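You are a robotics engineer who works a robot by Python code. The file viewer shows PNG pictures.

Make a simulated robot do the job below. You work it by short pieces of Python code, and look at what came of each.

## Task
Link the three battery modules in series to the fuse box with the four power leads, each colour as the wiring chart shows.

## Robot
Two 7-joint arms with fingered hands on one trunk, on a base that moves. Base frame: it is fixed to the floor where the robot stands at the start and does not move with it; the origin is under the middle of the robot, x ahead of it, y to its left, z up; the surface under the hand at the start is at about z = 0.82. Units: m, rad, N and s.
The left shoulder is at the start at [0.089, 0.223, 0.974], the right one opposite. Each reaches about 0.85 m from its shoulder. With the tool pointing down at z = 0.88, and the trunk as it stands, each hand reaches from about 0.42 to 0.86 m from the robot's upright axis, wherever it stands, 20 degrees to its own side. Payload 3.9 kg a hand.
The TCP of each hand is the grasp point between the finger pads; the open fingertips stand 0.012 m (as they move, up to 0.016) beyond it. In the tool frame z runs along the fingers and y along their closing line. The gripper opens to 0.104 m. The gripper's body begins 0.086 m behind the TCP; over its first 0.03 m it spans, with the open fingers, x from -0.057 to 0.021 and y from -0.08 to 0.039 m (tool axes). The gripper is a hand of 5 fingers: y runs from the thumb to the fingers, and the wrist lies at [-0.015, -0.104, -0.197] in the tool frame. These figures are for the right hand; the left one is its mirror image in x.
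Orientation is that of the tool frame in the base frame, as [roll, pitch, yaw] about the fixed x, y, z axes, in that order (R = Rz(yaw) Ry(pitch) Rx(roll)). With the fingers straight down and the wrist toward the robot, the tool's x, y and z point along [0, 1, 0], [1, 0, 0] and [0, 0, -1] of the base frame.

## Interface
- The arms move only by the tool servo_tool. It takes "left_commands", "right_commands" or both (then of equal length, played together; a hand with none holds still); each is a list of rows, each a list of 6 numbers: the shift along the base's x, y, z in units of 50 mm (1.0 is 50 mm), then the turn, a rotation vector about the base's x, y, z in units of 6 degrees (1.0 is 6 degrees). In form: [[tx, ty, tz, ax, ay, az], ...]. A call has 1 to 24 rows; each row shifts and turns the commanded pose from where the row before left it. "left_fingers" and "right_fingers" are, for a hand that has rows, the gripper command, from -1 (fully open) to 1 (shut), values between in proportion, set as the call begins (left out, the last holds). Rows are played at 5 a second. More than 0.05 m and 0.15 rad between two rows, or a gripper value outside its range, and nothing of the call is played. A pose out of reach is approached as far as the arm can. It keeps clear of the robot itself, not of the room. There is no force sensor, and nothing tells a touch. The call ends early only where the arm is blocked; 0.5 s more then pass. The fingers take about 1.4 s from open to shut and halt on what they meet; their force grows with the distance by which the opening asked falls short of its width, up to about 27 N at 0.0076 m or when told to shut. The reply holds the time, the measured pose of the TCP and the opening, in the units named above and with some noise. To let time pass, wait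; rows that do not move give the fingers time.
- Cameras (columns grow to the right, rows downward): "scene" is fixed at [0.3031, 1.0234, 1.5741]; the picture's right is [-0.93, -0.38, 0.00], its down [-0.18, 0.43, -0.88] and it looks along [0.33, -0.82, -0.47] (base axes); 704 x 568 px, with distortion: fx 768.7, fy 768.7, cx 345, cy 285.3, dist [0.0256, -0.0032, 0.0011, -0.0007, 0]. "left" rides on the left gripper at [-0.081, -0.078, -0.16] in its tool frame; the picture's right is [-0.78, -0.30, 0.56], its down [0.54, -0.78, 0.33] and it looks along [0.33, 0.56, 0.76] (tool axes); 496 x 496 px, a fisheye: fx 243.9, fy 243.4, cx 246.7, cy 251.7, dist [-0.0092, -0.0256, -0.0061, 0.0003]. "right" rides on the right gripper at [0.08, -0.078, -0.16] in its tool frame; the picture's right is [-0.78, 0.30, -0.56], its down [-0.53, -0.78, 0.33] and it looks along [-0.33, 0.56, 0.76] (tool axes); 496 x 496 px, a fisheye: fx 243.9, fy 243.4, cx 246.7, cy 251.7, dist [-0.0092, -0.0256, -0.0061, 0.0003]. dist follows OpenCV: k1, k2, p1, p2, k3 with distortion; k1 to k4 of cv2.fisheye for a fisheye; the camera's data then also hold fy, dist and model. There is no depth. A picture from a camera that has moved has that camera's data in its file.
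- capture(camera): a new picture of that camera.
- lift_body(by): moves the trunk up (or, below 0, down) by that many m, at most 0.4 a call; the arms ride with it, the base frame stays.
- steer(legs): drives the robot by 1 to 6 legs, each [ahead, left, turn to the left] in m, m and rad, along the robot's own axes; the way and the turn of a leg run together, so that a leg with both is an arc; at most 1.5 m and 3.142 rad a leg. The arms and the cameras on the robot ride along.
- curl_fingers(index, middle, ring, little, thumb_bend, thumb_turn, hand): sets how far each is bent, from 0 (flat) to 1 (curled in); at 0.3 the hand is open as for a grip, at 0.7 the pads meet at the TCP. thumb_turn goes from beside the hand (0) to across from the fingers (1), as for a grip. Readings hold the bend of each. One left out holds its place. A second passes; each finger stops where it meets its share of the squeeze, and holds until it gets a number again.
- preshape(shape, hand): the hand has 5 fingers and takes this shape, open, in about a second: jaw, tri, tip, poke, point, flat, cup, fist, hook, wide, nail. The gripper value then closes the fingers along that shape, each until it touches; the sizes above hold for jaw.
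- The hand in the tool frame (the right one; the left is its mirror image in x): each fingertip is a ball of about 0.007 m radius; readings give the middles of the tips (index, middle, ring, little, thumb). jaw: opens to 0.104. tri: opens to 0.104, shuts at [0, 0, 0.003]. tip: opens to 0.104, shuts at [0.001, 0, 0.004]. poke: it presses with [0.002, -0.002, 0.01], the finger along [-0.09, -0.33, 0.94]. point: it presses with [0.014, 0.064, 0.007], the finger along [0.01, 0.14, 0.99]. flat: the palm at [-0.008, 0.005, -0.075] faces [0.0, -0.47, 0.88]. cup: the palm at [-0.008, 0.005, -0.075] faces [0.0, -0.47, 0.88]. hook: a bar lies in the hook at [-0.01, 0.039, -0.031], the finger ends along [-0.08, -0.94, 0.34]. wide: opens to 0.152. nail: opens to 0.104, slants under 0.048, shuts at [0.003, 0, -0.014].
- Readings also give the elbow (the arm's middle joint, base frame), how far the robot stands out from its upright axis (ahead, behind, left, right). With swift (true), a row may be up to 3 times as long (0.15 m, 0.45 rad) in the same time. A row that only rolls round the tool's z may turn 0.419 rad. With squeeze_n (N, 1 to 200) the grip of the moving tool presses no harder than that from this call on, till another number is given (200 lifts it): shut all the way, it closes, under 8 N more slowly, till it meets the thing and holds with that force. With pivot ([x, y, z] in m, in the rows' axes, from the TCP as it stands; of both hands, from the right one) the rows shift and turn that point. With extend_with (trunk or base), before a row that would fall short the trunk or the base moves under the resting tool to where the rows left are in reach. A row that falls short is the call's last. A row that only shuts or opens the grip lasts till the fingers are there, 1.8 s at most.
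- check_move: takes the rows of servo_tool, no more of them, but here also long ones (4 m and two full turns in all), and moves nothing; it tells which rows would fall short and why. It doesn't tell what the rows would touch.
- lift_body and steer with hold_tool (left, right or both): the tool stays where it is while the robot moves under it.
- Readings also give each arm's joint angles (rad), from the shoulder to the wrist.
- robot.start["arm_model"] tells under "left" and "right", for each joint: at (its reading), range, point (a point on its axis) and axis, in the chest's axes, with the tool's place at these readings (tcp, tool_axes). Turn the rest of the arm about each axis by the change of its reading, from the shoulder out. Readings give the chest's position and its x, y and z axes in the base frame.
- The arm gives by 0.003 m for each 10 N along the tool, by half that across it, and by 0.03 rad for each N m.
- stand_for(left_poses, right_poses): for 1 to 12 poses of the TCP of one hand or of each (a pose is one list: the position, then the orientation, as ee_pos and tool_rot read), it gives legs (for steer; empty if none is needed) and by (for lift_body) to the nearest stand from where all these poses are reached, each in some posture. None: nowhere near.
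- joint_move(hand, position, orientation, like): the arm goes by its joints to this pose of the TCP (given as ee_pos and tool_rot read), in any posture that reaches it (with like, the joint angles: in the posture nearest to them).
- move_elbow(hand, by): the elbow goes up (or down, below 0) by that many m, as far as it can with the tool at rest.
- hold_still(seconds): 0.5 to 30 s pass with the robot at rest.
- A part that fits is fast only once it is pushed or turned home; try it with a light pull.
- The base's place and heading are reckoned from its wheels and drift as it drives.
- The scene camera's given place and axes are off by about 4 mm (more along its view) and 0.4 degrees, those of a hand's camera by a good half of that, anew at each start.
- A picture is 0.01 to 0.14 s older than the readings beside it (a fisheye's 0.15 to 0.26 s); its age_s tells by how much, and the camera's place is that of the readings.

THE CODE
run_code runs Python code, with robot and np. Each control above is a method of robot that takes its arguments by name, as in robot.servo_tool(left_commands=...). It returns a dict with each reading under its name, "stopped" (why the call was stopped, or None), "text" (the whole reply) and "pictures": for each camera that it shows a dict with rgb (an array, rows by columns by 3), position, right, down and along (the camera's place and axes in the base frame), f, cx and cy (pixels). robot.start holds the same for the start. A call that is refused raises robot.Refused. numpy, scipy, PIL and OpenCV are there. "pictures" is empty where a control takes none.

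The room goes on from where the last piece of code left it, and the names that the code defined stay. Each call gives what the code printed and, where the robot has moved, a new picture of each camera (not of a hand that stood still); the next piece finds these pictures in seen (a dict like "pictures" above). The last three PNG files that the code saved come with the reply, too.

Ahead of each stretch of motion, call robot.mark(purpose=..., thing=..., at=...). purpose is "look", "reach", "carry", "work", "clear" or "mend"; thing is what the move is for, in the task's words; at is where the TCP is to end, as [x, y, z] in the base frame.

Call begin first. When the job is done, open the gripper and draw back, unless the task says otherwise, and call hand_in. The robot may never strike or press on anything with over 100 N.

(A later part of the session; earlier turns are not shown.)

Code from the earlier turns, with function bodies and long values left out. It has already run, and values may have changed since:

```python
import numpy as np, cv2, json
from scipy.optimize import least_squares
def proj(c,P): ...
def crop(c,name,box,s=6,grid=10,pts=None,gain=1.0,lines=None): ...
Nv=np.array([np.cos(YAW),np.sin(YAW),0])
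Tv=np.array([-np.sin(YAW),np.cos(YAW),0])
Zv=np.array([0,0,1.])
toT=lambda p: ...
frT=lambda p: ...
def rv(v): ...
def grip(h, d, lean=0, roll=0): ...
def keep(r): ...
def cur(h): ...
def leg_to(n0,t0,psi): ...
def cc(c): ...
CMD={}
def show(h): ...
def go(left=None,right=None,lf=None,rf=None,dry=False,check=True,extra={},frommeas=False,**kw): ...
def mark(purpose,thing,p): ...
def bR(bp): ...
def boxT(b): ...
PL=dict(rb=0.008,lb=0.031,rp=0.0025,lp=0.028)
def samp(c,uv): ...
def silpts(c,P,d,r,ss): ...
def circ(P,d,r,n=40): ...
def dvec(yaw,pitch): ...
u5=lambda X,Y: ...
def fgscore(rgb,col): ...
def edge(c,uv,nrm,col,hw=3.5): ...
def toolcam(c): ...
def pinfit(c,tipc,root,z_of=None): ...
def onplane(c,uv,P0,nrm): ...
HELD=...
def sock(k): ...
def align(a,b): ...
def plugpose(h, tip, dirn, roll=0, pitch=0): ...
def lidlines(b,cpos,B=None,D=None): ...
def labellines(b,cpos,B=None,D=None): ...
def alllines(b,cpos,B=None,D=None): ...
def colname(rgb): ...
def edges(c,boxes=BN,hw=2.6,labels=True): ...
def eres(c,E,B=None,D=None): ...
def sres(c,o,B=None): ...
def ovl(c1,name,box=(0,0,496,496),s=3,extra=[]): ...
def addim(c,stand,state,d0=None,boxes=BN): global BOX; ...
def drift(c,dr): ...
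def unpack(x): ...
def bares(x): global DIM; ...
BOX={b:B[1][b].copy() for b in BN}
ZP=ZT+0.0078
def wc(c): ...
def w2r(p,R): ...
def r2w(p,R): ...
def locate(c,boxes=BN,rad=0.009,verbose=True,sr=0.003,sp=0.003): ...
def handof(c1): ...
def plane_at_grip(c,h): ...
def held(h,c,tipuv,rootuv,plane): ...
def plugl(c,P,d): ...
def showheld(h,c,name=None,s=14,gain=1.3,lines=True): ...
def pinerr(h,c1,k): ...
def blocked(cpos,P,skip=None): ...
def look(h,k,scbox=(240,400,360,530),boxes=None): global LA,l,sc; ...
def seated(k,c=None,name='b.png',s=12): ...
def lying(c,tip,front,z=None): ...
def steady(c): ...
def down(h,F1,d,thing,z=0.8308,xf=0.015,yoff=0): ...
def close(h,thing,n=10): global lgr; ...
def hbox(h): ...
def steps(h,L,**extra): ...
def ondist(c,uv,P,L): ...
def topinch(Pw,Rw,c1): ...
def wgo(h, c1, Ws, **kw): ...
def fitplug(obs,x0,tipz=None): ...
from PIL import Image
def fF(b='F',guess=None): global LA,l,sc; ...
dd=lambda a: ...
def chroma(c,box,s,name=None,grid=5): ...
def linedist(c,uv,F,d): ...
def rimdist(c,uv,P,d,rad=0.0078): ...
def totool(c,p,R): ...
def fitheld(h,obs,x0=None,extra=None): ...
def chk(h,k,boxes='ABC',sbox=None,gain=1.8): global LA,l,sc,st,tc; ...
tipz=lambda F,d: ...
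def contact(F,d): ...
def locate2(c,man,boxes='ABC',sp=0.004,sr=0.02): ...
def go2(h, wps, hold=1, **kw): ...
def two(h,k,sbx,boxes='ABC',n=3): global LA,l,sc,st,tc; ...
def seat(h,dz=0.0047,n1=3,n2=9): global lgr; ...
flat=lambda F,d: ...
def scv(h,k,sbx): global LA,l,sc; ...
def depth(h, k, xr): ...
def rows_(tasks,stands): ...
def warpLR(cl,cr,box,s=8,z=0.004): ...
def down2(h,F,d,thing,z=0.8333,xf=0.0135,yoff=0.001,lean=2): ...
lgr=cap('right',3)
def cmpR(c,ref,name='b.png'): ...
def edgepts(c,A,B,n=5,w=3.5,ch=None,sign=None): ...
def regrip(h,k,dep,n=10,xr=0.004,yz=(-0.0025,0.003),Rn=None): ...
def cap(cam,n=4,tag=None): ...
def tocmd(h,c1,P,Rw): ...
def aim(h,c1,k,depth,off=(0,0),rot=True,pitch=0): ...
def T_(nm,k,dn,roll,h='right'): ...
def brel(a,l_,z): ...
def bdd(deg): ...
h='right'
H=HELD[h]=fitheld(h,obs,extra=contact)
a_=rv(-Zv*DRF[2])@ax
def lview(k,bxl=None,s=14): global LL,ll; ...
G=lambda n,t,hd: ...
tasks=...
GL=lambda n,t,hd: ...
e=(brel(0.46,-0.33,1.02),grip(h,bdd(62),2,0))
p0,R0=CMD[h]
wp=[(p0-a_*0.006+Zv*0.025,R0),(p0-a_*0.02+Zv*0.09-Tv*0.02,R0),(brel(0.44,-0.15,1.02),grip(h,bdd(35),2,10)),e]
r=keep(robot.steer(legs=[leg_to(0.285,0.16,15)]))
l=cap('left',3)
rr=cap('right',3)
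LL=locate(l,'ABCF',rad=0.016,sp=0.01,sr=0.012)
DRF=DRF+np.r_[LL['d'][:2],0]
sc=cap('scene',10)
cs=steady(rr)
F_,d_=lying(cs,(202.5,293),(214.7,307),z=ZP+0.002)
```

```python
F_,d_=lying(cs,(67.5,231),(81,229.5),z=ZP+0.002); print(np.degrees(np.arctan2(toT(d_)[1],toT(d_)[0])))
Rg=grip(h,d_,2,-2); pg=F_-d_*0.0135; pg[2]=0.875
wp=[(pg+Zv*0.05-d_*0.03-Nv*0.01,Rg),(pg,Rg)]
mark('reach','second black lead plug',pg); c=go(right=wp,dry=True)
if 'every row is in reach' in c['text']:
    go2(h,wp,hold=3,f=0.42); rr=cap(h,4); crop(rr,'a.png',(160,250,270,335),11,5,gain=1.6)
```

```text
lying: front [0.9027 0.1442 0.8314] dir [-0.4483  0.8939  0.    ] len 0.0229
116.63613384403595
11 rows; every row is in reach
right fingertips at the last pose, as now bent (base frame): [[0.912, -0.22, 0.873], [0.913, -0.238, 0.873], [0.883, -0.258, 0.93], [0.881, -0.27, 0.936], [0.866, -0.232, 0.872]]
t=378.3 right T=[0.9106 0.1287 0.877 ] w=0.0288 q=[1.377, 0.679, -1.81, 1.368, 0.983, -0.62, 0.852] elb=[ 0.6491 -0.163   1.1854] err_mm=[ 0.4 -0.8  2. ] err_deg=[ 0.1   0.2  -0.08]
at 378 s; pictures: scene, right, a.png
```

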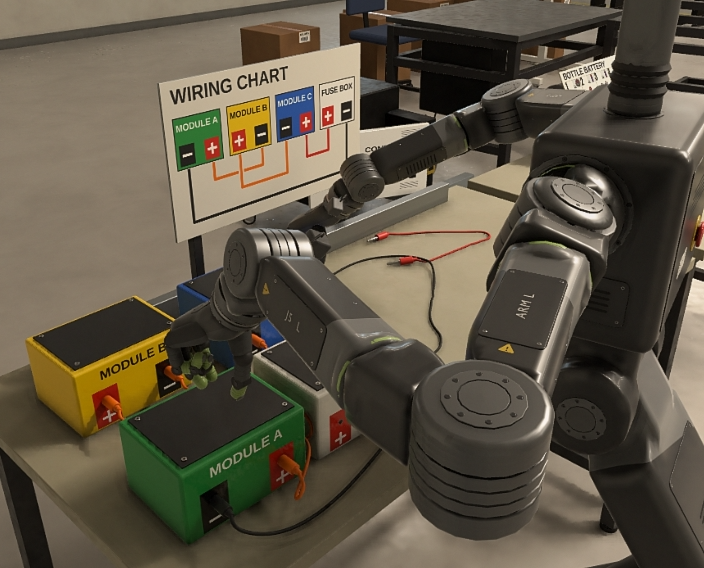

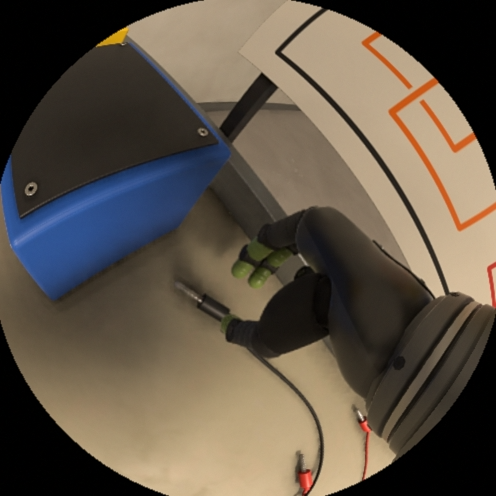

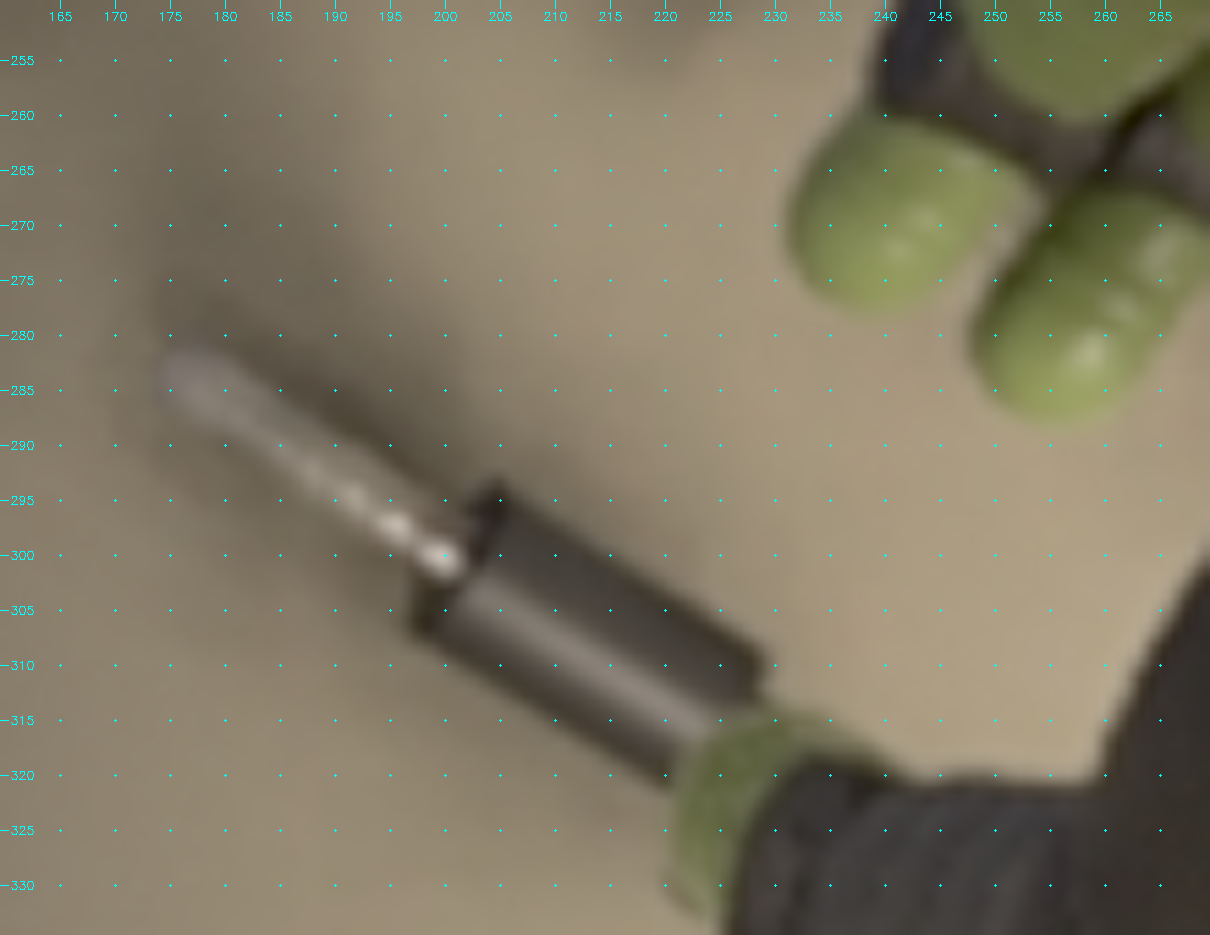

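```python
cs=steady(rr); F_,d_=lying(cs,(174.8,282.7),(201,300.2),z=ZP+0.0012); print(np.degrees(np.arctan2(toT(d_)[1],toT(d_)[0])))
off=CMD[h][0]-handof(cs)[0]; print(toT(off)); off[2]=0
rr=down2('right',F_+off,d_,'second black lead plug',z=0.8340,yoff=0.0022)
crop(rr,'a.png',(180,262,275,330),12,5,gain=1.6,lines=plugl(steady(rr),F_,d_));
```

```text
lying: front [0.9035 0.143  0.8306] dir [-0.3764  0.9264  0.    ] len 0.0293
112.11236767144653
[-0.0003  0.0012 -0.0022]
t=379.9 right T=[0.9097 0.1324 0.8357] w=0.0288 q=[1.281, 0.623, -1.784, 1.295, 0.843, -0.621, 0.995] elb=[ 0.6455 -0.1481  1.157 ] err_mm=[-0.6 -0.3  1.7] err_deg=[-0.03  0.38  0.1 ]
z [0.9102 0.1319 0.8359]
at 380 s; pictures: scene, right, a.png
```

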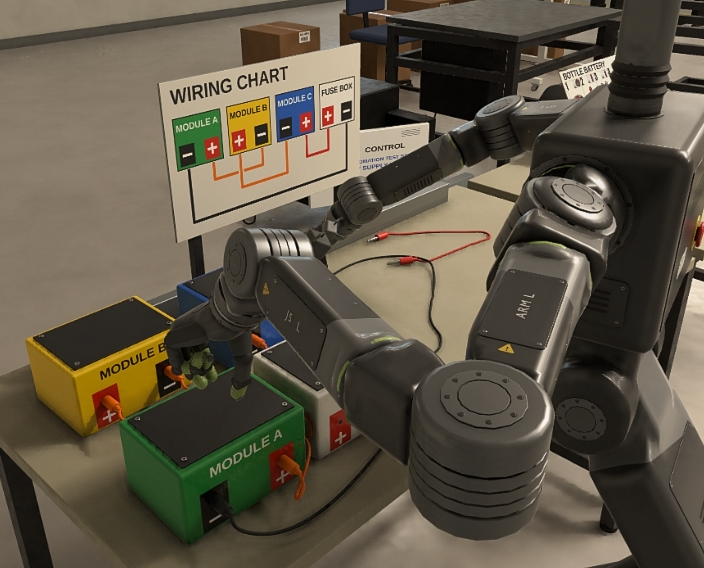

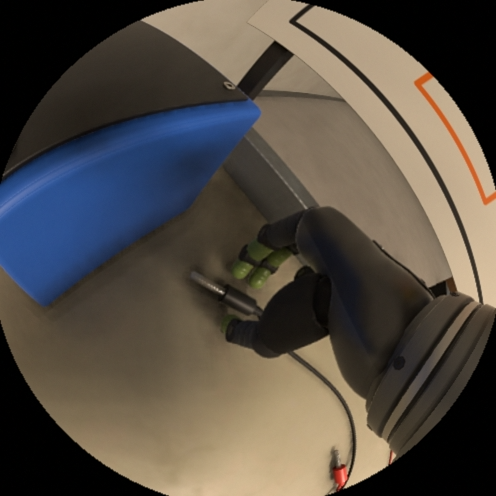

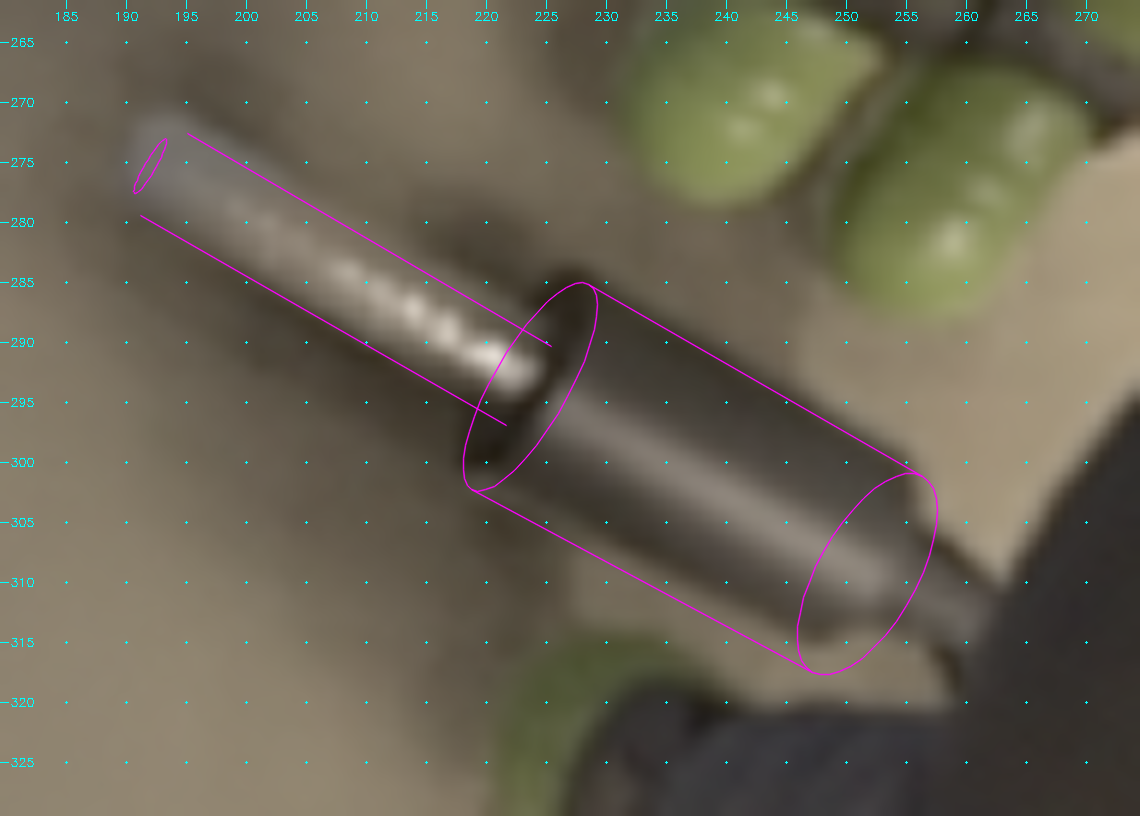

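```python
steps(h,[-Zv*0.0017])
seat(h,dz=0.0018)
tc=toolcam(lgr); crop(lgr,'a.png',(180,262,275,330),12,5,gain=1.7,lines=plugl(tc,H['F'],H['d']));
```

```text
t=380.5 right T=[0.9098 0.1315 0.8348] w=0.0288 q=[1.279, 0.623, -1.784, 1.292, 0.843, -0.62, 0.995] elb=[ 0.6455 -0.1481  1.157 ] err_mm=[-0.4 -1.2  2.5] err_deg=[-0.03  0.38  0.1 ]
closed 381.9 0.0101 [[0.0097, 0.0108, 0.0038], [-0.0082, 0.0132, 0.0046], [0.0004, -0.0152, 0.0024]]
t=382.6 right T=[0.9093 0.1318 0.8346] w=0.009 q=[1.278, 0.623, -1.784, 1.293, 0.84, -0.62, 0.998] elb=[ 0.647  -0.1461  1.1559] err_mm=[-1.  -0.9  4.1] err_deg=[-0.    0.33 -0.08]
pressed [[0.0097, 0.0108, 0.0038], [-0.0082, 0.0132, 0.0046], [0.0004, -0.0152, 0.0024]]
t=383.3 right T=[0.9097 0.1312 0.8343] w=0.0097 q=[1.278, 0.623, -1.784, 1.293, 0.84, -0.62, 0.997] elb=[ 0.647  -0.1461  1.1559] err_mm=[-0.5 -1.5  3.8] err_deg=[-0.05  0.43 -0.07]
tight [[0.0097, 0.0108, 0.0038], [-0.0086, 0.0122, 0.0033], [0.0004, -0.0142, 0.0036]]
at 383 s; pictures: scene, right, a.png
```

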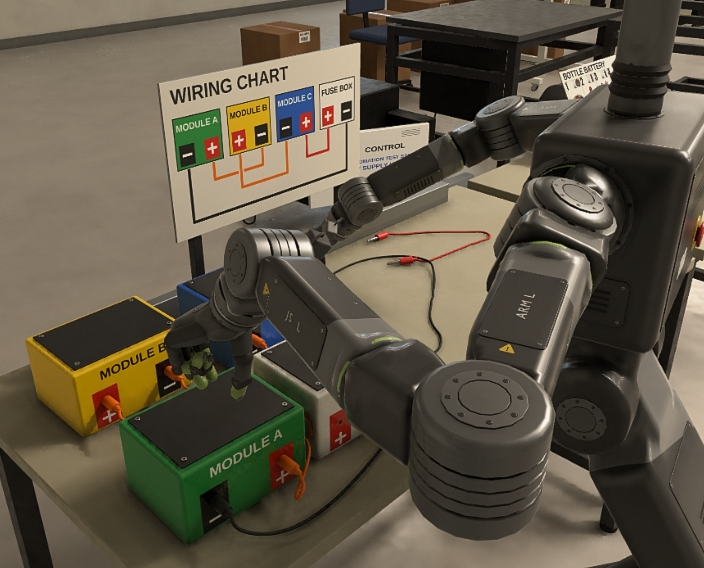

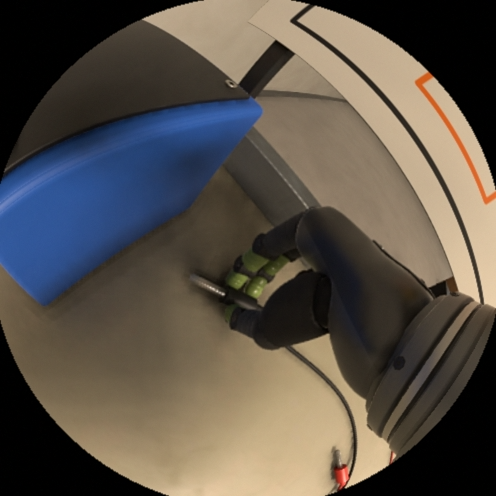

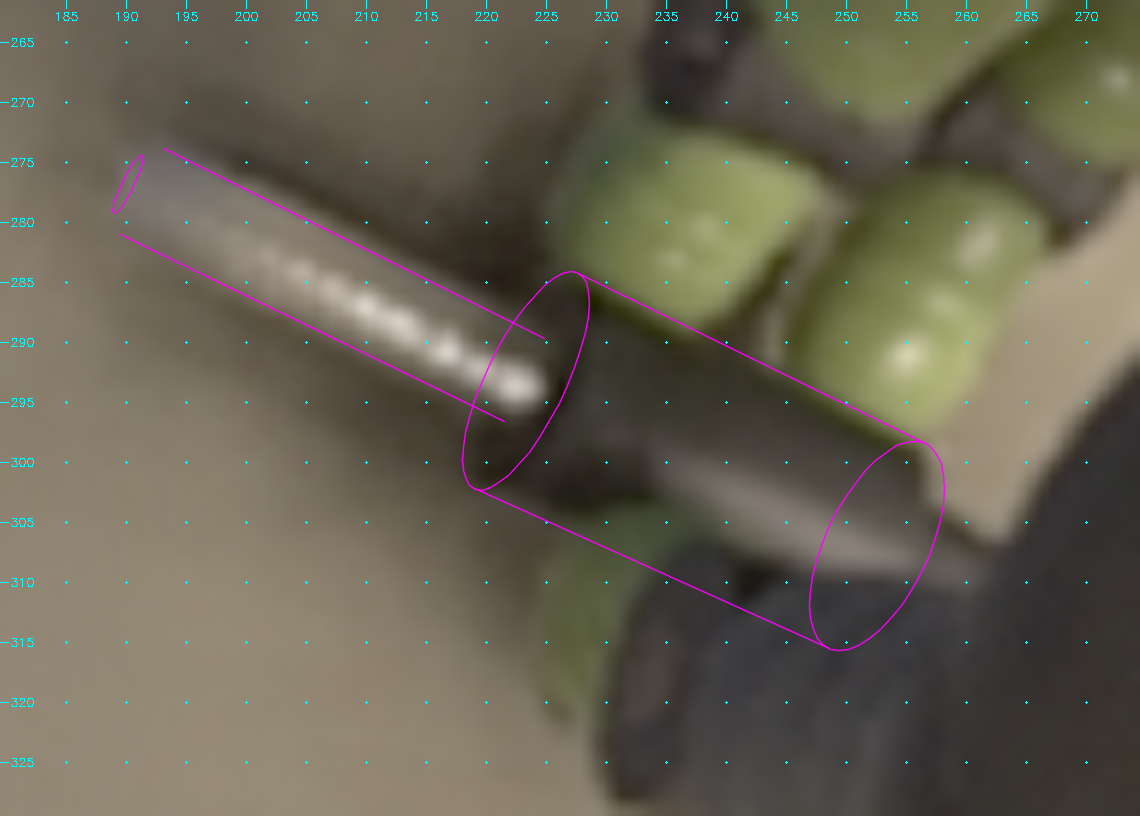

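```python
p0,R0=CMD[h]; e=(brel(0.46,-0.28,1.13),grip(h,bdd(65),2,0)); print(toT(e[0]))
wp=[(p0+Zv*0.05-Nv*0.005,R0),(p0+frT([-0.04,-0.06,0.20]),grip(h,dd(100),2,0)),e]
mark('carry','black lead plug to Fuse-',sock('F_R')[0]-Nv*0.05)
go(right=wp,v=0.028); steps(h,[Zv*0]*2); rr=cap(h,3); crop(rr,'a.png',(180,262,275,330),12,5,gain=1.7,lines=plugl(tc,H['F'],H['d'])); sc=cap('scene',4); crop(sc,'b.png',(320,100,520,360),5,0,gain=1.3)
rows_([T_('F-o30','F_R',-0.055,30),T_('F-o35','F_R',-0.055,35),T_('F-i35','F_R',-0.022,35)],[(0.05,0.42,-10),(0.05,0.35,-5),(0.04,0.3,0),(0.05,0.38,-10),(0.07,0.4,-5)])
```

```text
[0.7969 0.0138 1.13  ]
t=387.4 right T=[0.7977 0.0129 1.1278] w=0.0071 q=[1.85, 1.068, -1.62, 2.07, 1.141, -1.548, 1.428] elb=[ 0.5774 -0.269   1.2919] err_mm=[ 0.8 -0.8 -2.2] err_deg=[ 0.1  -0.11 -0.03]
t=387.9 right T=[0.7976 0.013  1.1278] w=0.0071 q=[1.85, 1.068, -1.62, 2.068, 1.141, -1.548, 1.428] elb=[ 0.5774 -0.269   1.2919] err_mm=[ 0.8 -0.7 -2.2] err_deg=[ 0.1  -0.11  0.08]
['F-o30', 'F-o35', 'F-i35']
(0.05, 0.42, -10) [0.3  0.34 0.41]
(0.05, 0.35, -5) [0.19 0.24 0.3 ]
(0.04, 0.3, 0) [0.15 0.2  0.26]
(0.05, 0.38, -10) [0.25 0.3  0.36]
(0.07, 0.4, -5) [0.21 0.24 0.32]
at 388 s; pictures: scene, right, a.png, b.png
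```

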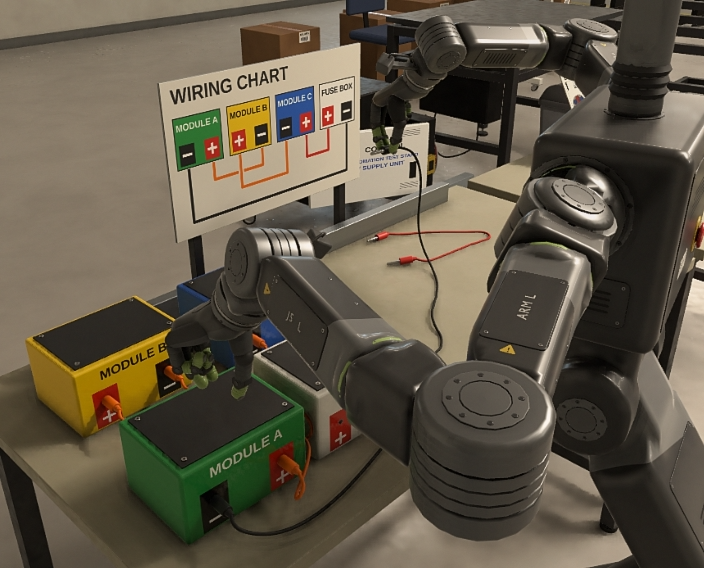

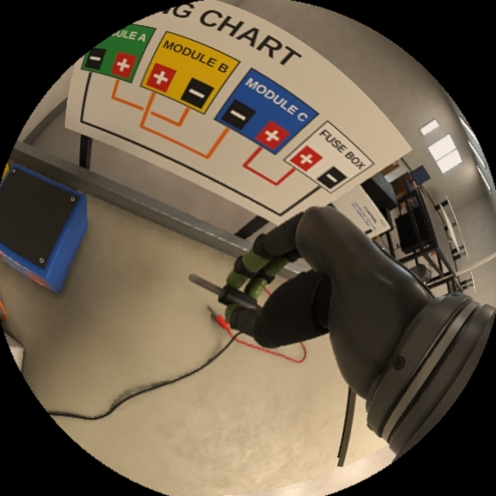

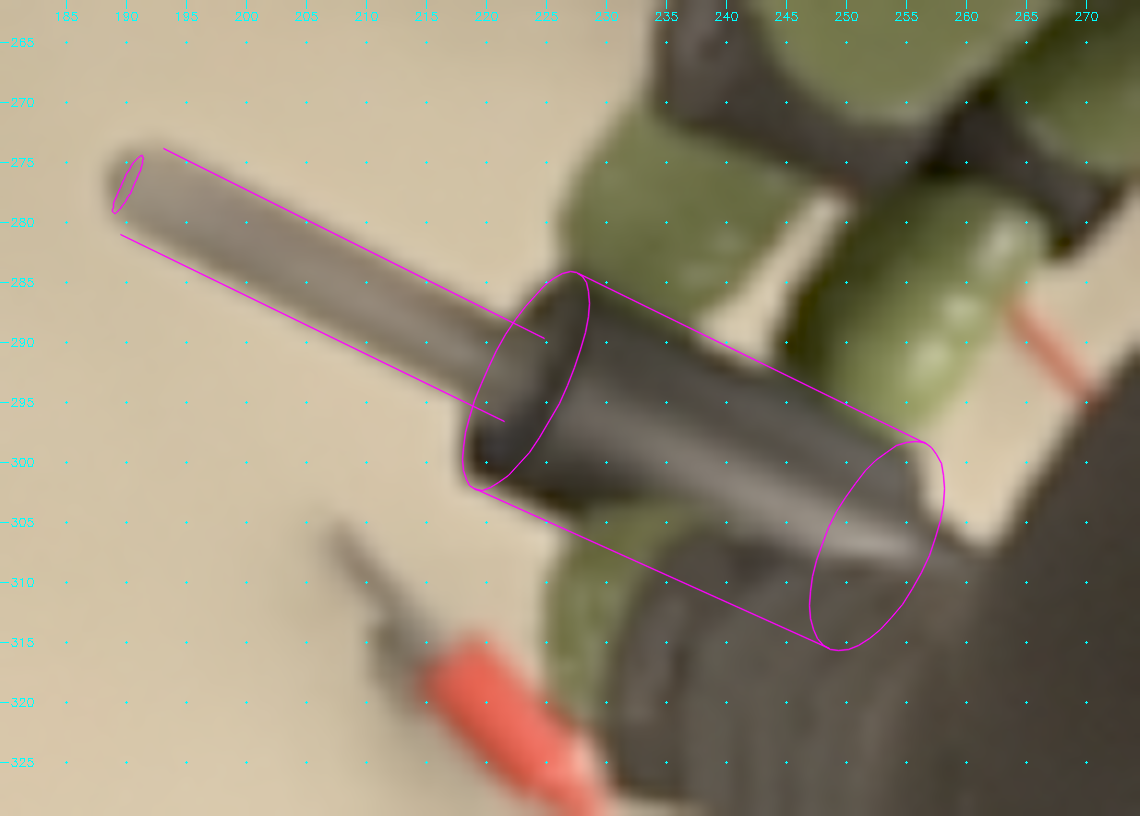

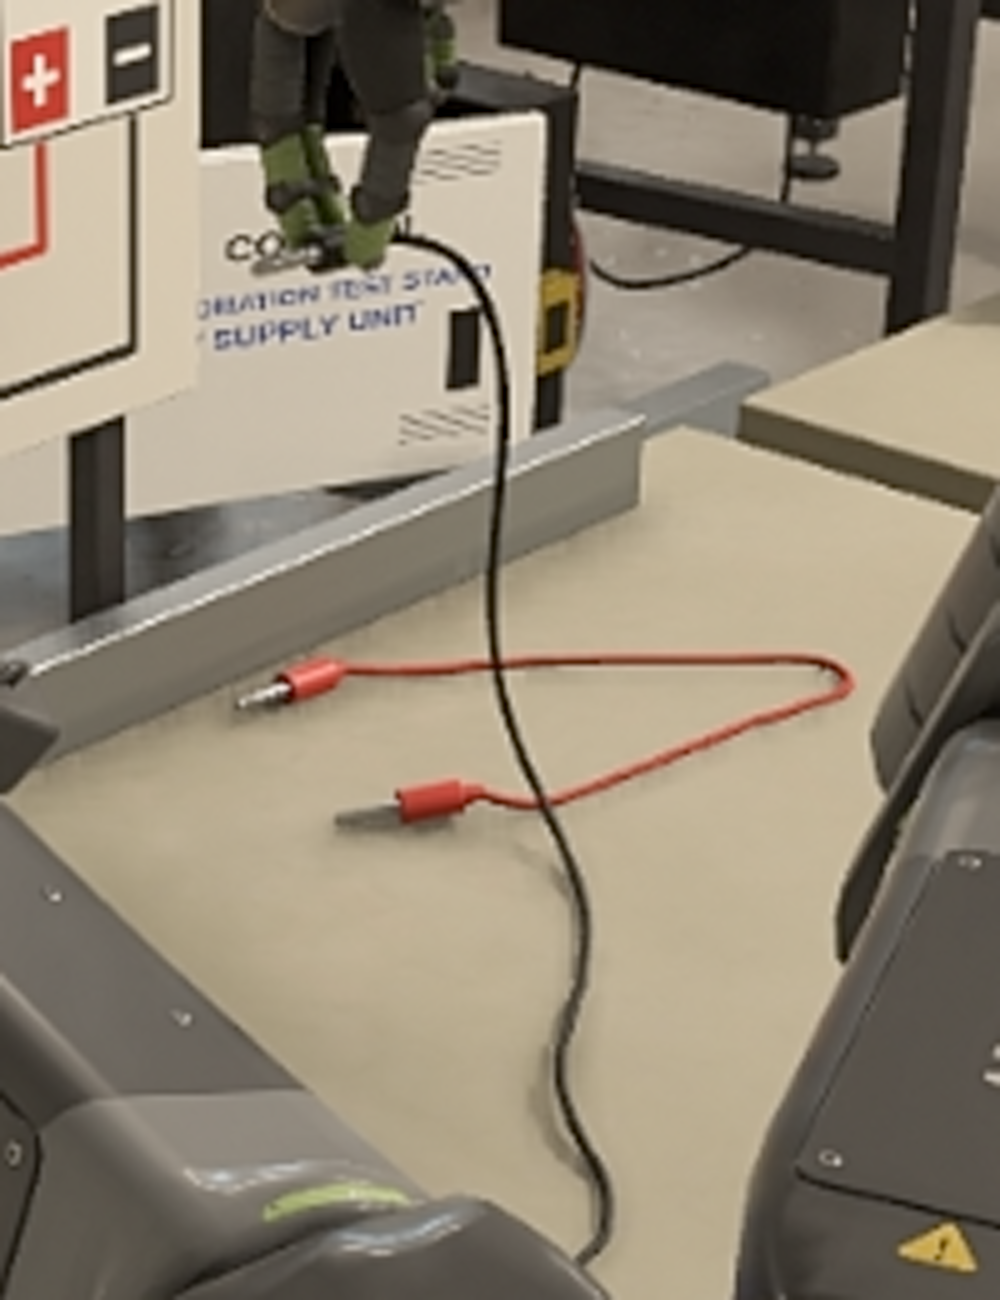

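```python
r=keep(robot.steer(legs=[leg_to(0.05,0.39,-9)])); CMD.clear(); print(r['robot x, y, heading'],r['stands out'])
CMD['left']=cur('left'); CMD['right']=cur('right')
l=cap('left',3); rr=cap('right',3); LL=locate(l,'ABCF',rad=0.016,sp=0.01,sr=0.012); LA=locate(rr,'ABCF',rad=0.016,sp=0.01,sr=0.012); show('left'); show('right')
DRF=DRF+np.r_[(LA['d'][:2]+LL['d'][:2])/2,0]
s_,ax=sock('F_R'); P,R=plugpose(h,s_-ax*0.010,ax,33,0); print(toT(P))
W=[(frT([0.45,0.20,1.02]),grip(h,dd(30),2,15)),(P+frT([-0.008,-0.02,0.05]),R),(P+Zv*0.001,R)]
wp=[w2r(*w) for w in W]; c=go(right=wp,dry=True,v=0.025)
```

```text
[0.2054, 0.3329, -0.557] [0.507, 0.33, 0.616, 0.566]
left 10 screws 176 edge pts; shift [-2.7  1.1 -0.5] turn [-0.07  0.09 -0.03] res 0.71 0.07
right 4 screws 52 edge pts; shift [-2.4  0.  -1.1] turn [ 0.1   0.12 -0.07] res 0.55 0.11
t=390.6 left T=[0.4549 0.7132 1.0407] w=0.0333 q=[1.943, 1.791, -1.904, 2.3, 1.262, -1.052, 0.513] elb=[0.1161 0.9366 1.2159] err_mm=[0. 0. 0.] err_deg=[0. 0. 0.]
t=390.6 right T=[0.4685 0.0372 1.1272] w=0.0083 q=[1.85, 1.066, -1.621, 2.073, 1.136, -1.55, 1.431] elb=[ 0.1574 -0.1345  1.2887] err_mm=[0. 0. 0.] err_deg=[0. 0. 0.]
[0.4625 0.3163 0.8731]
19 rows; every row is in reach
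right fingertips at the last pose, as now bent (base frame): [[0.552, 0.102, 0.865], [0.536, 0.11, 0.865], [0.509, 0.097, 0.932], [0.498, 0.101, 0.938], [0.555, 0.123, 0.88]]
at 391 s; pictures: scene, right, left
```

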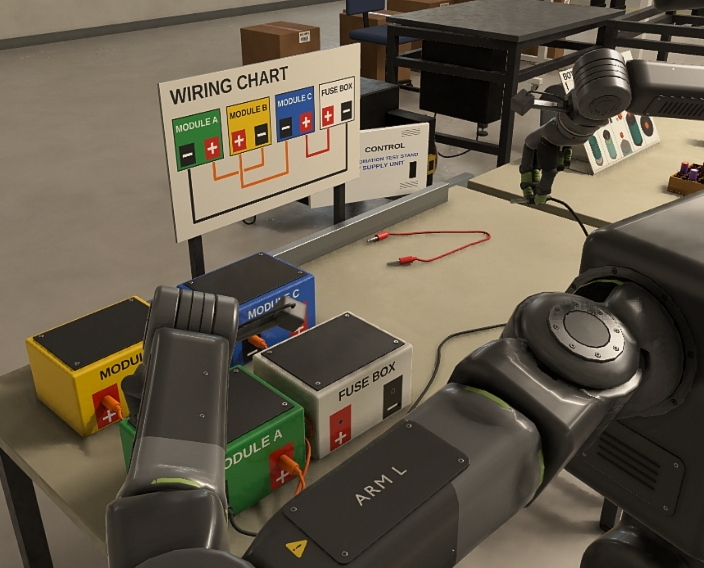

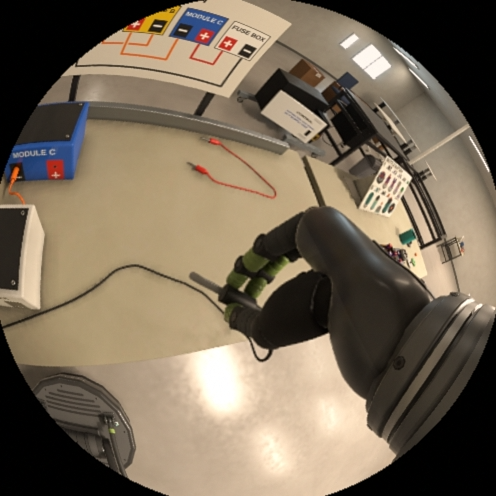

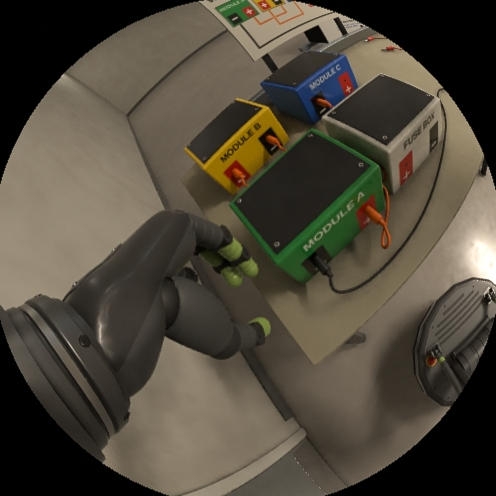

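```python
W=[(frT([0.51,0.10,1.02]),grip(h,dd(45),2,5)),(frT([0.475,0.20,0.945]),grip(h,dd(18),2,22)),(P+frT([-0.006,-0.03,0.025]),R),(P+Zv*0.001,R)]
wp=[w2r(*w) for w in W]; go(right=wp,v=0.025); steps(h,[Zv*0]*2)
u=proj(cc(sc),s_); sbxF=(u[0]-14,u[1]-14,u[0]+36,u[1]+22); two('right','F_R',sbxF,'ABCF',n=5)
ll=cap('left',4); LL=locate(ll,'ABCF',sp=0.004,sr=0.004); p,R=handof(LA); u=proj(LL,s_); bxl=(u[0]-12,u[1]-15,u[0]+28,u[1]+30)
Image.fromarray(np.hstack([crop(ll,None,bxl,20,5,gain=1.8),crop(ll,None,bxl,20,5,gain=1.8,lines=plugl(LL,p+R@H['F'],R@H['d']),pts=[u])])).save('c.png')
```

```text
t=396.0 right T=[0.4616 0.3141 0.8744] w=0.0088 q=[1.239, 0.354, -1.602, 1.677, 1.215, -1.525, 2.875] elb=[0.3126 0.0228 1.1369] err_mm=[-0.3 -0.   0.3] err_deg=[-0.04 -0.07  0.15]
t=396.6 right T=[0.462  0.3142 0.8748] w=0.0096 q=[1.239, 0.354, -1.6, 1.676, 1.216, -1.525, 2.873] elb=[0.3126 0.0228 1.1369] err_mm=[0.2 0.  0.7] err_deg=[-0.16 -0.11  0.15]
[[0.0088, 0.0108, 0.0045], [-0.0094, 0.0123, 0.0028], [-0.0265, -0.0042, -0.0653], [-0.0369, -0.0058, -0.071], [0.0, -0.014, 0.0035]]
right 2 screws 21 edge pts; shift [-1.3  2.9  0.5] turn [-0.03  0.01 -0.09] res 0.08 0.05
pin end vs socket (in, left, up) mm [-10.7   1.    0.4] yaw 0.1 pitch up 0.1
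left 10 screws 163 edge pts; shift [1.6 0.3 0.1] turn [ 0.15  0.08 -0.11] res 0.73 0.08
at 397 s; pictures: scene, right, a.png, b.png, c.png
```

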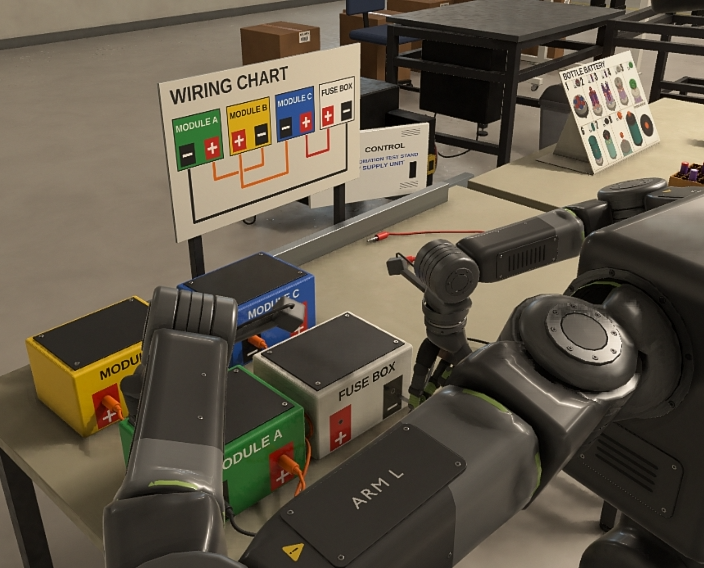

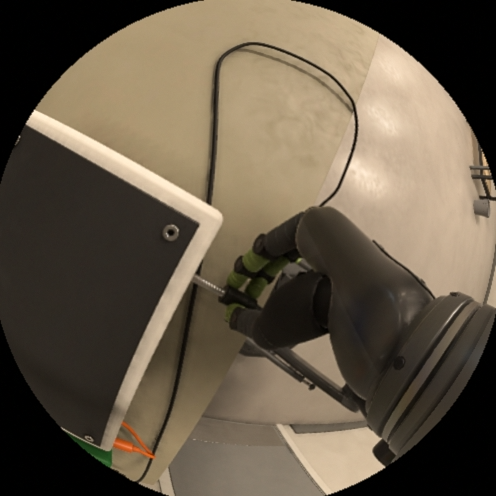

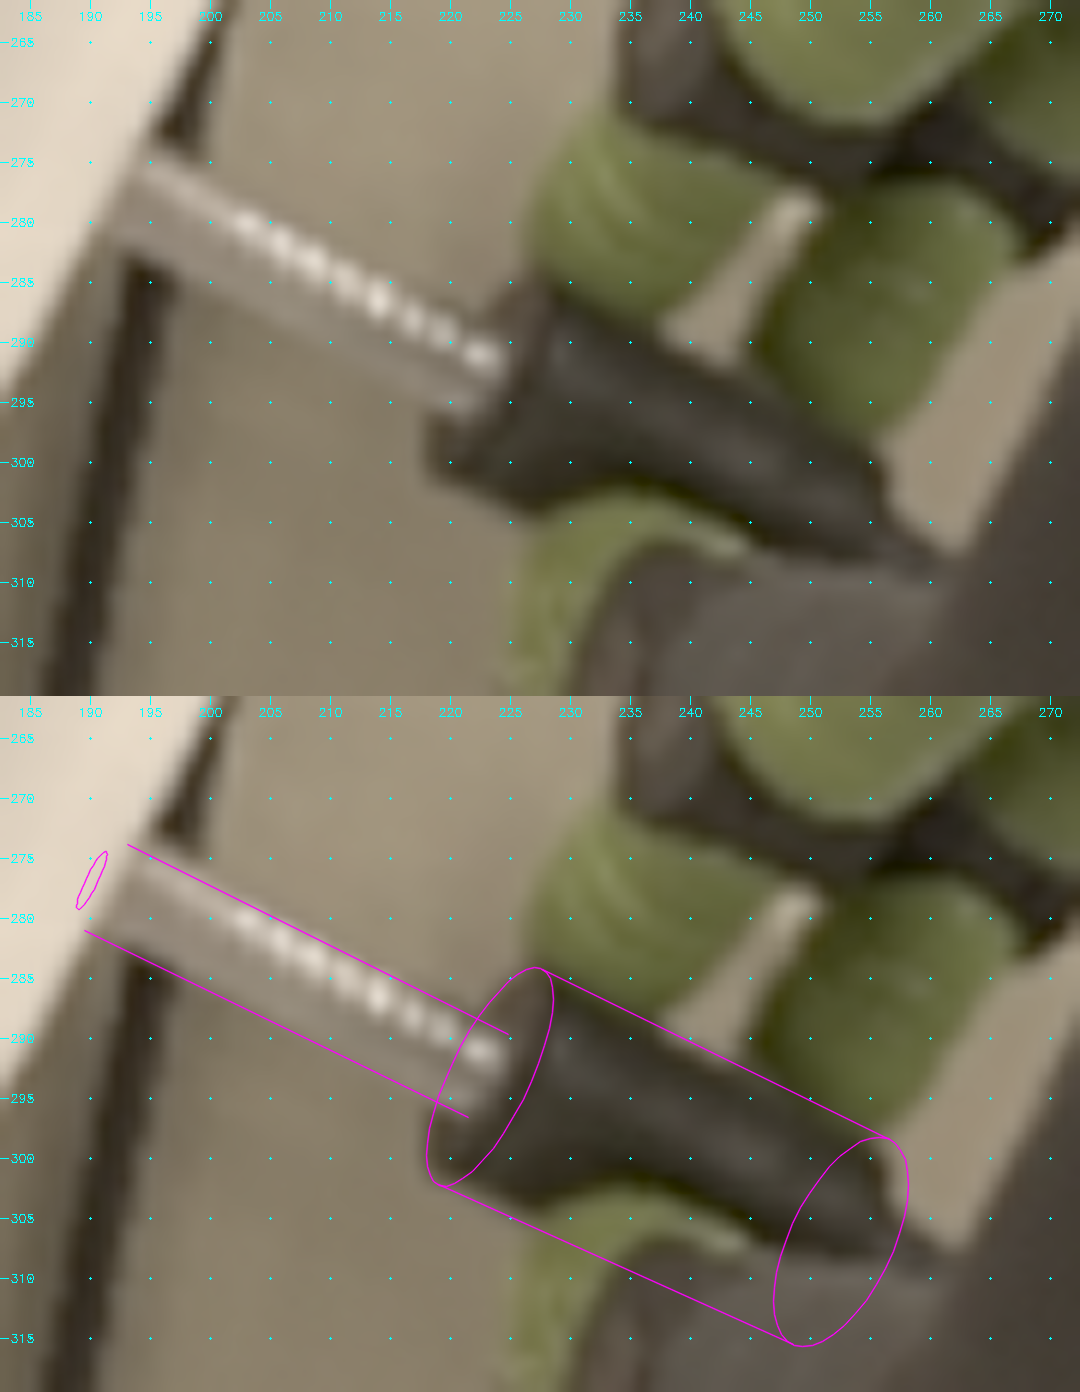

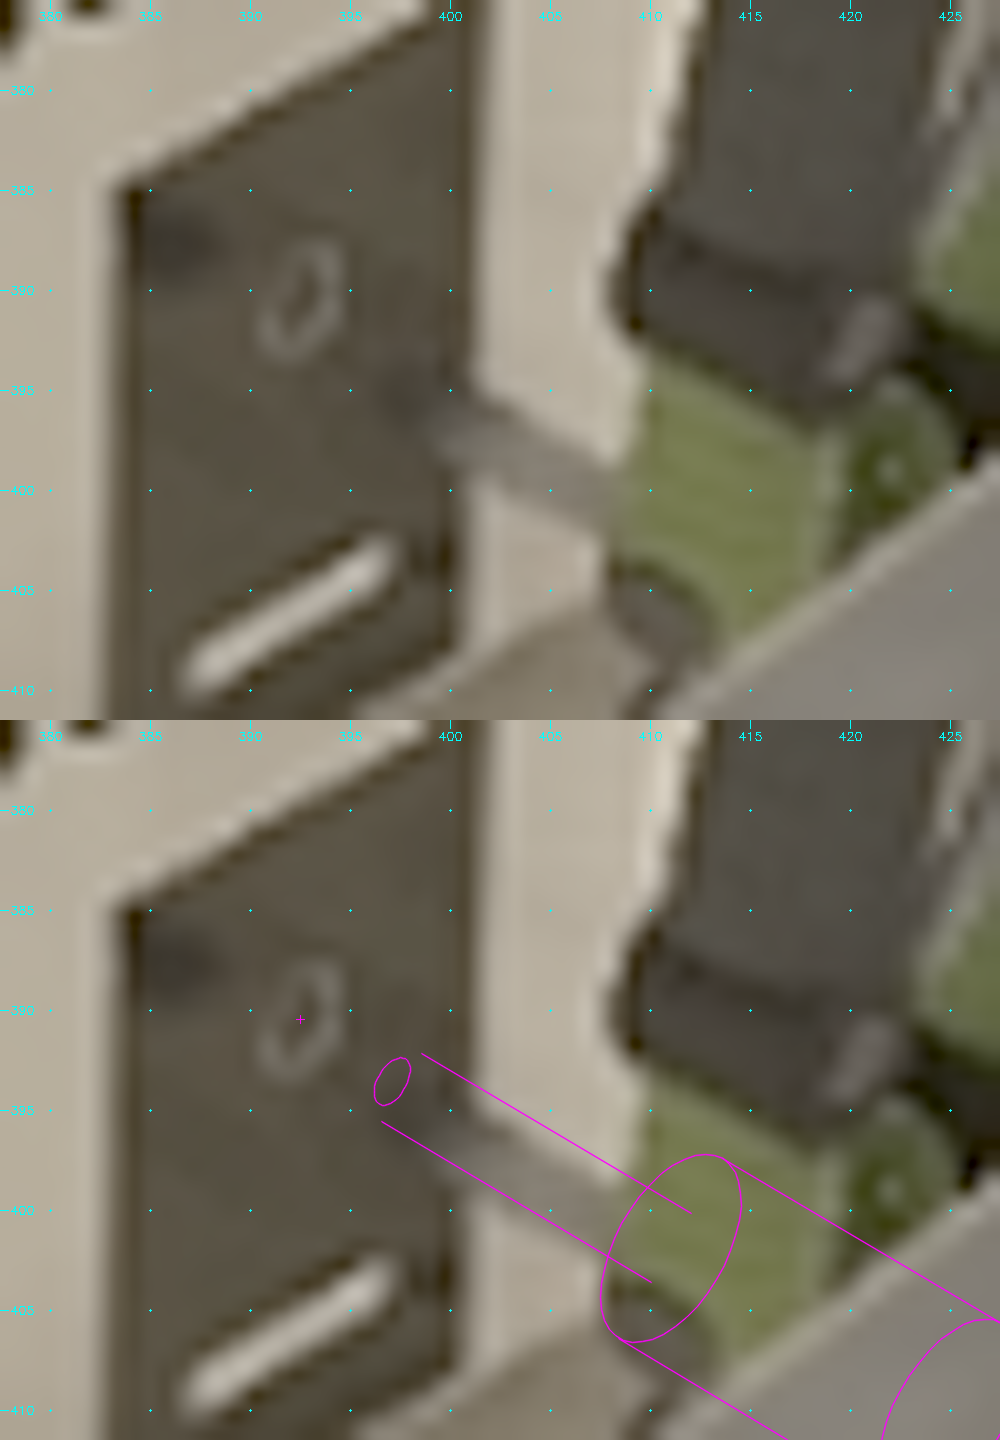

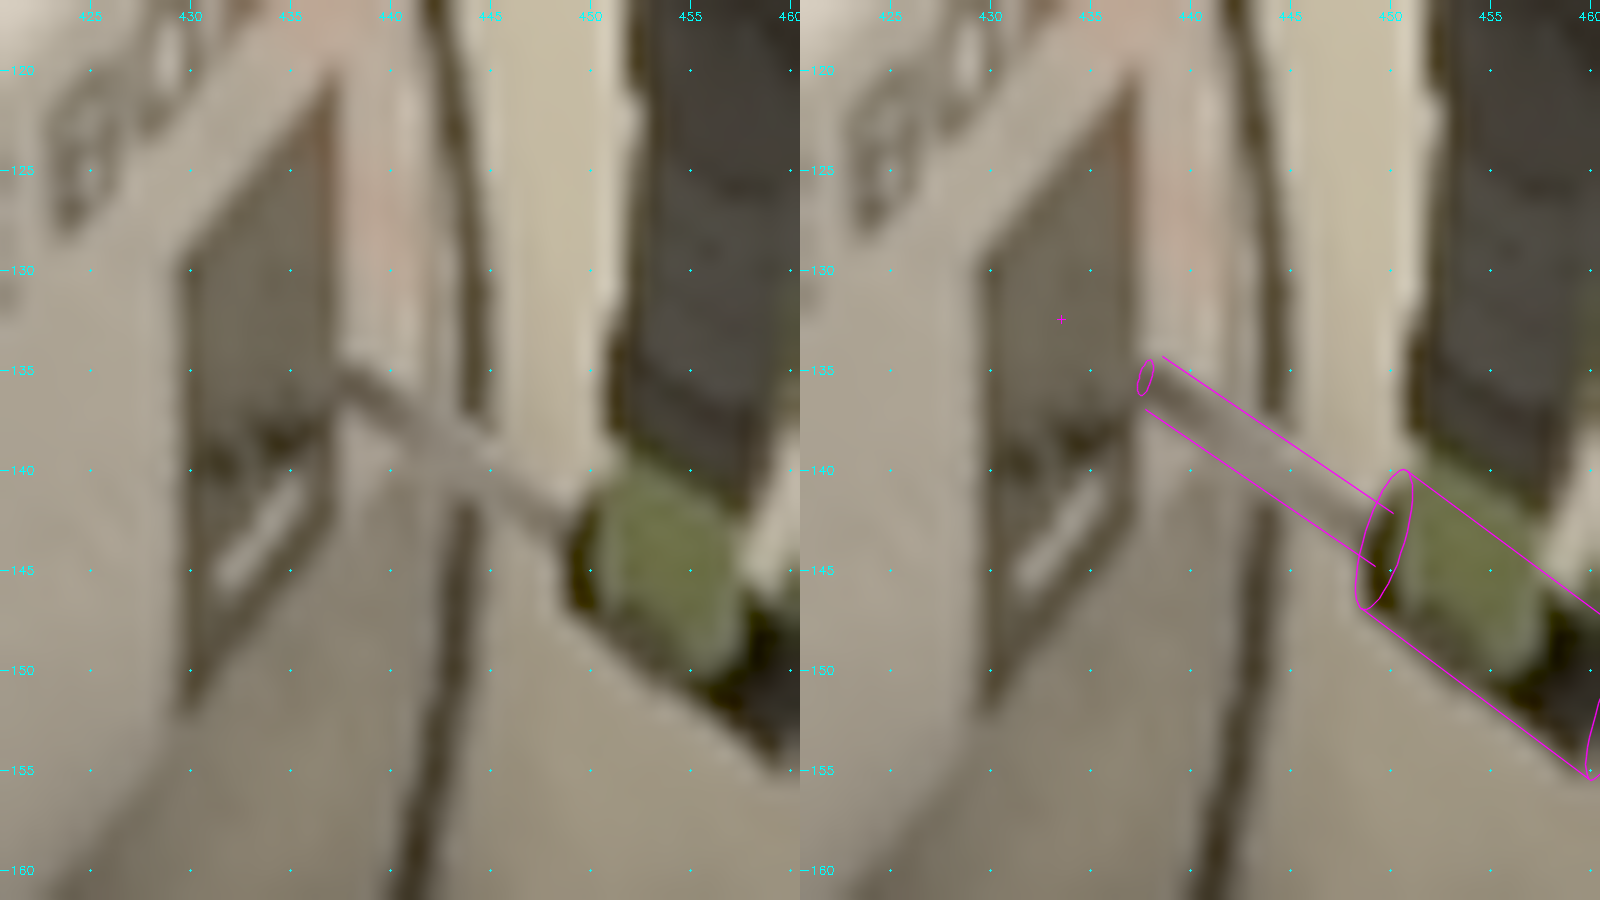

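```python
s8=cap('scene',10); c8=cc(s8); l8=cap('left',8); L8=locate(l8,'ABCF',sp=0.004,sr=0.004)
su=edgepts(s8,(403,396.3),(406.5,398.2),3,w=2,sign=-1); sl=edgepts(s8,(402.5,399.5),(406,401.4),3,w=2,sign=1); print(su,sl)
lu=edgepts(l8,(439.5,135.4),(441,136.4),2,w=1.8,sign=-1); lo=edgepts(l8,(438.8,137.6),(440.3,138.6),2,w=1.8,sign=1); lb=edgepts(l8,(456,152.2),(458.5,154.2),2,w=2,sign=1); print(lu,lo,lb)
def joint(h,LA,k,obs):
    p,R=handof(LA); H=HELD[h]; F0=p+R@H['F']; d=R@H['d']; u=(F0+d*0.029-LA['position']); u/=np.linalg.norm(u)
    def f(x):
        F=F0+x; r=[]
        for c,kind,uv,w in obs:
            px=np.linalg.norm(F-c['position'])/c['f']
            if kind=='tip': r+=list((proj(c,F+d*PL['lp'])-np.array(uv))/w)
            else: r.append((linedist(c,np.array(uv,float),F,d)-PL['rb' if kind=='body' else 'rp'])/px/w)
        return np.r_[r,(x-u*(x@u))/0.0005,(x@u)/0.002]
    s=least_squares(f,np.zeros(3),x_scale=1e-3,diff_step=None); s1,a1=sock(k); e=bR(BOX[k[0]]).T@(F0+s.x+d*PL['lp']-s1)
    print('shift',toT(s.x)*1000,'pin end (in,left,up)',e*1000,'res',s.fun.round(1)); return s.x
dx=joint(h,LA,'F_R',[(c8,'pin',u,0.3) for u in np.r_[su,sl]]); dx2=joint(h,LA,'F_R',[(L8,'pin',u,0.3) for u in np.r_[lu,lo]]+[(L8,'body',u,0.4) for u in lb])
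print(np.sqrt(np.diag(LA['cov']))*1000)
```

```text
left 10 screws 163 edge pts; shift [1.7 0.3 0. ] turn [ 0.14  0.09 -0.11] res 0.77 0.07
[[403.2659 395.8101]
 [404.9411 396.8981]
 [406.6783 397.8715]] [[402.2771 399.9106]
 [403.9821 400.9434]
 [405.8361 401.702 ]]
[[439.559  135.3115]
 [441.0089 136.3866]] [[438.8586 137.512 ]
 [440.2529 138.6706]] [[455.8715 152.3606]
 [458.3023 154.4472]]
shift [-0.2137  0.2961 -1.2707] pin end (in,left,up) [-10.9761   1.2898  -0.9177] res [-0.  -0.3 -0.1  0.3  0.3 -0.7  0.1  0.1  0.   0.7]
shift [-0.0628  0.0775 -0.3745] pin end (in,left,up) [-10.8155   1.0783  -0.0215] res [-0.6 -1.  -1.1 -0.3 -0.3  0.2  0.   0.   0.   0.2]
[0.4388 0.3889 0.6148 3.6217 3.8533 1.0162]
at 397 s; pictures: none, as the robot has not moved
```

```python
a_=rv(-Zv*DRF[2])@ax; Rb=bR(BOX['F'])
steps(h,[Rb@np.array([0.0084,-0.00125,0.0007])/3]*3+[a_*0]*3)
two('right','F_R',None,'ABCF',n=5); s8=cap('scene',10); bx=(386,383,412,405)
Image.fromarray(np.hstack([crop(s8,None,bx,32,2,gain=2.0),crop(s8,None,bx,32,2,gain=2.0,lines=plugl(c8,s_-ax*0.0315,ax)[2:4]+plugl(c8,s_-ax*0.0315,ax)[6:]+[proj(c8,circ(s_,ax,0.0043))])])).save('b.png')
```

```text
t=397.9 right T=[0.4699 0.3118 0.8764] w=0.0094 q=[1.243, 0.349, -1.595, 1.646, 1.22, -1.524, 2.847] elb=[0.3122 0.0253 1.1385] err_mm=[-0.4 -0.7  1.6] err_deg=[-0.16 -0.11  0.26]
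[[0.0096, 0.0103, 0.0041], [-0.0095, 0.0124, 0.004], [-0.0265, -0.0042, -0.0653], [-0.0369, -0.0058, -0.071], [0.0, -0.014, 0.0035]]
right 2 screws 20 edge pts; shift [-0.8  3.2 -0.3] turn [-0.1   0.01 -0.16] res 0.42 0.1
pin end vs socket (in, left, up) mm [-2.3 -1.1  1. ] yaw 0.0 pitch up -0.0
at 398 s; pictures: scene, right, a.png, b.png
```

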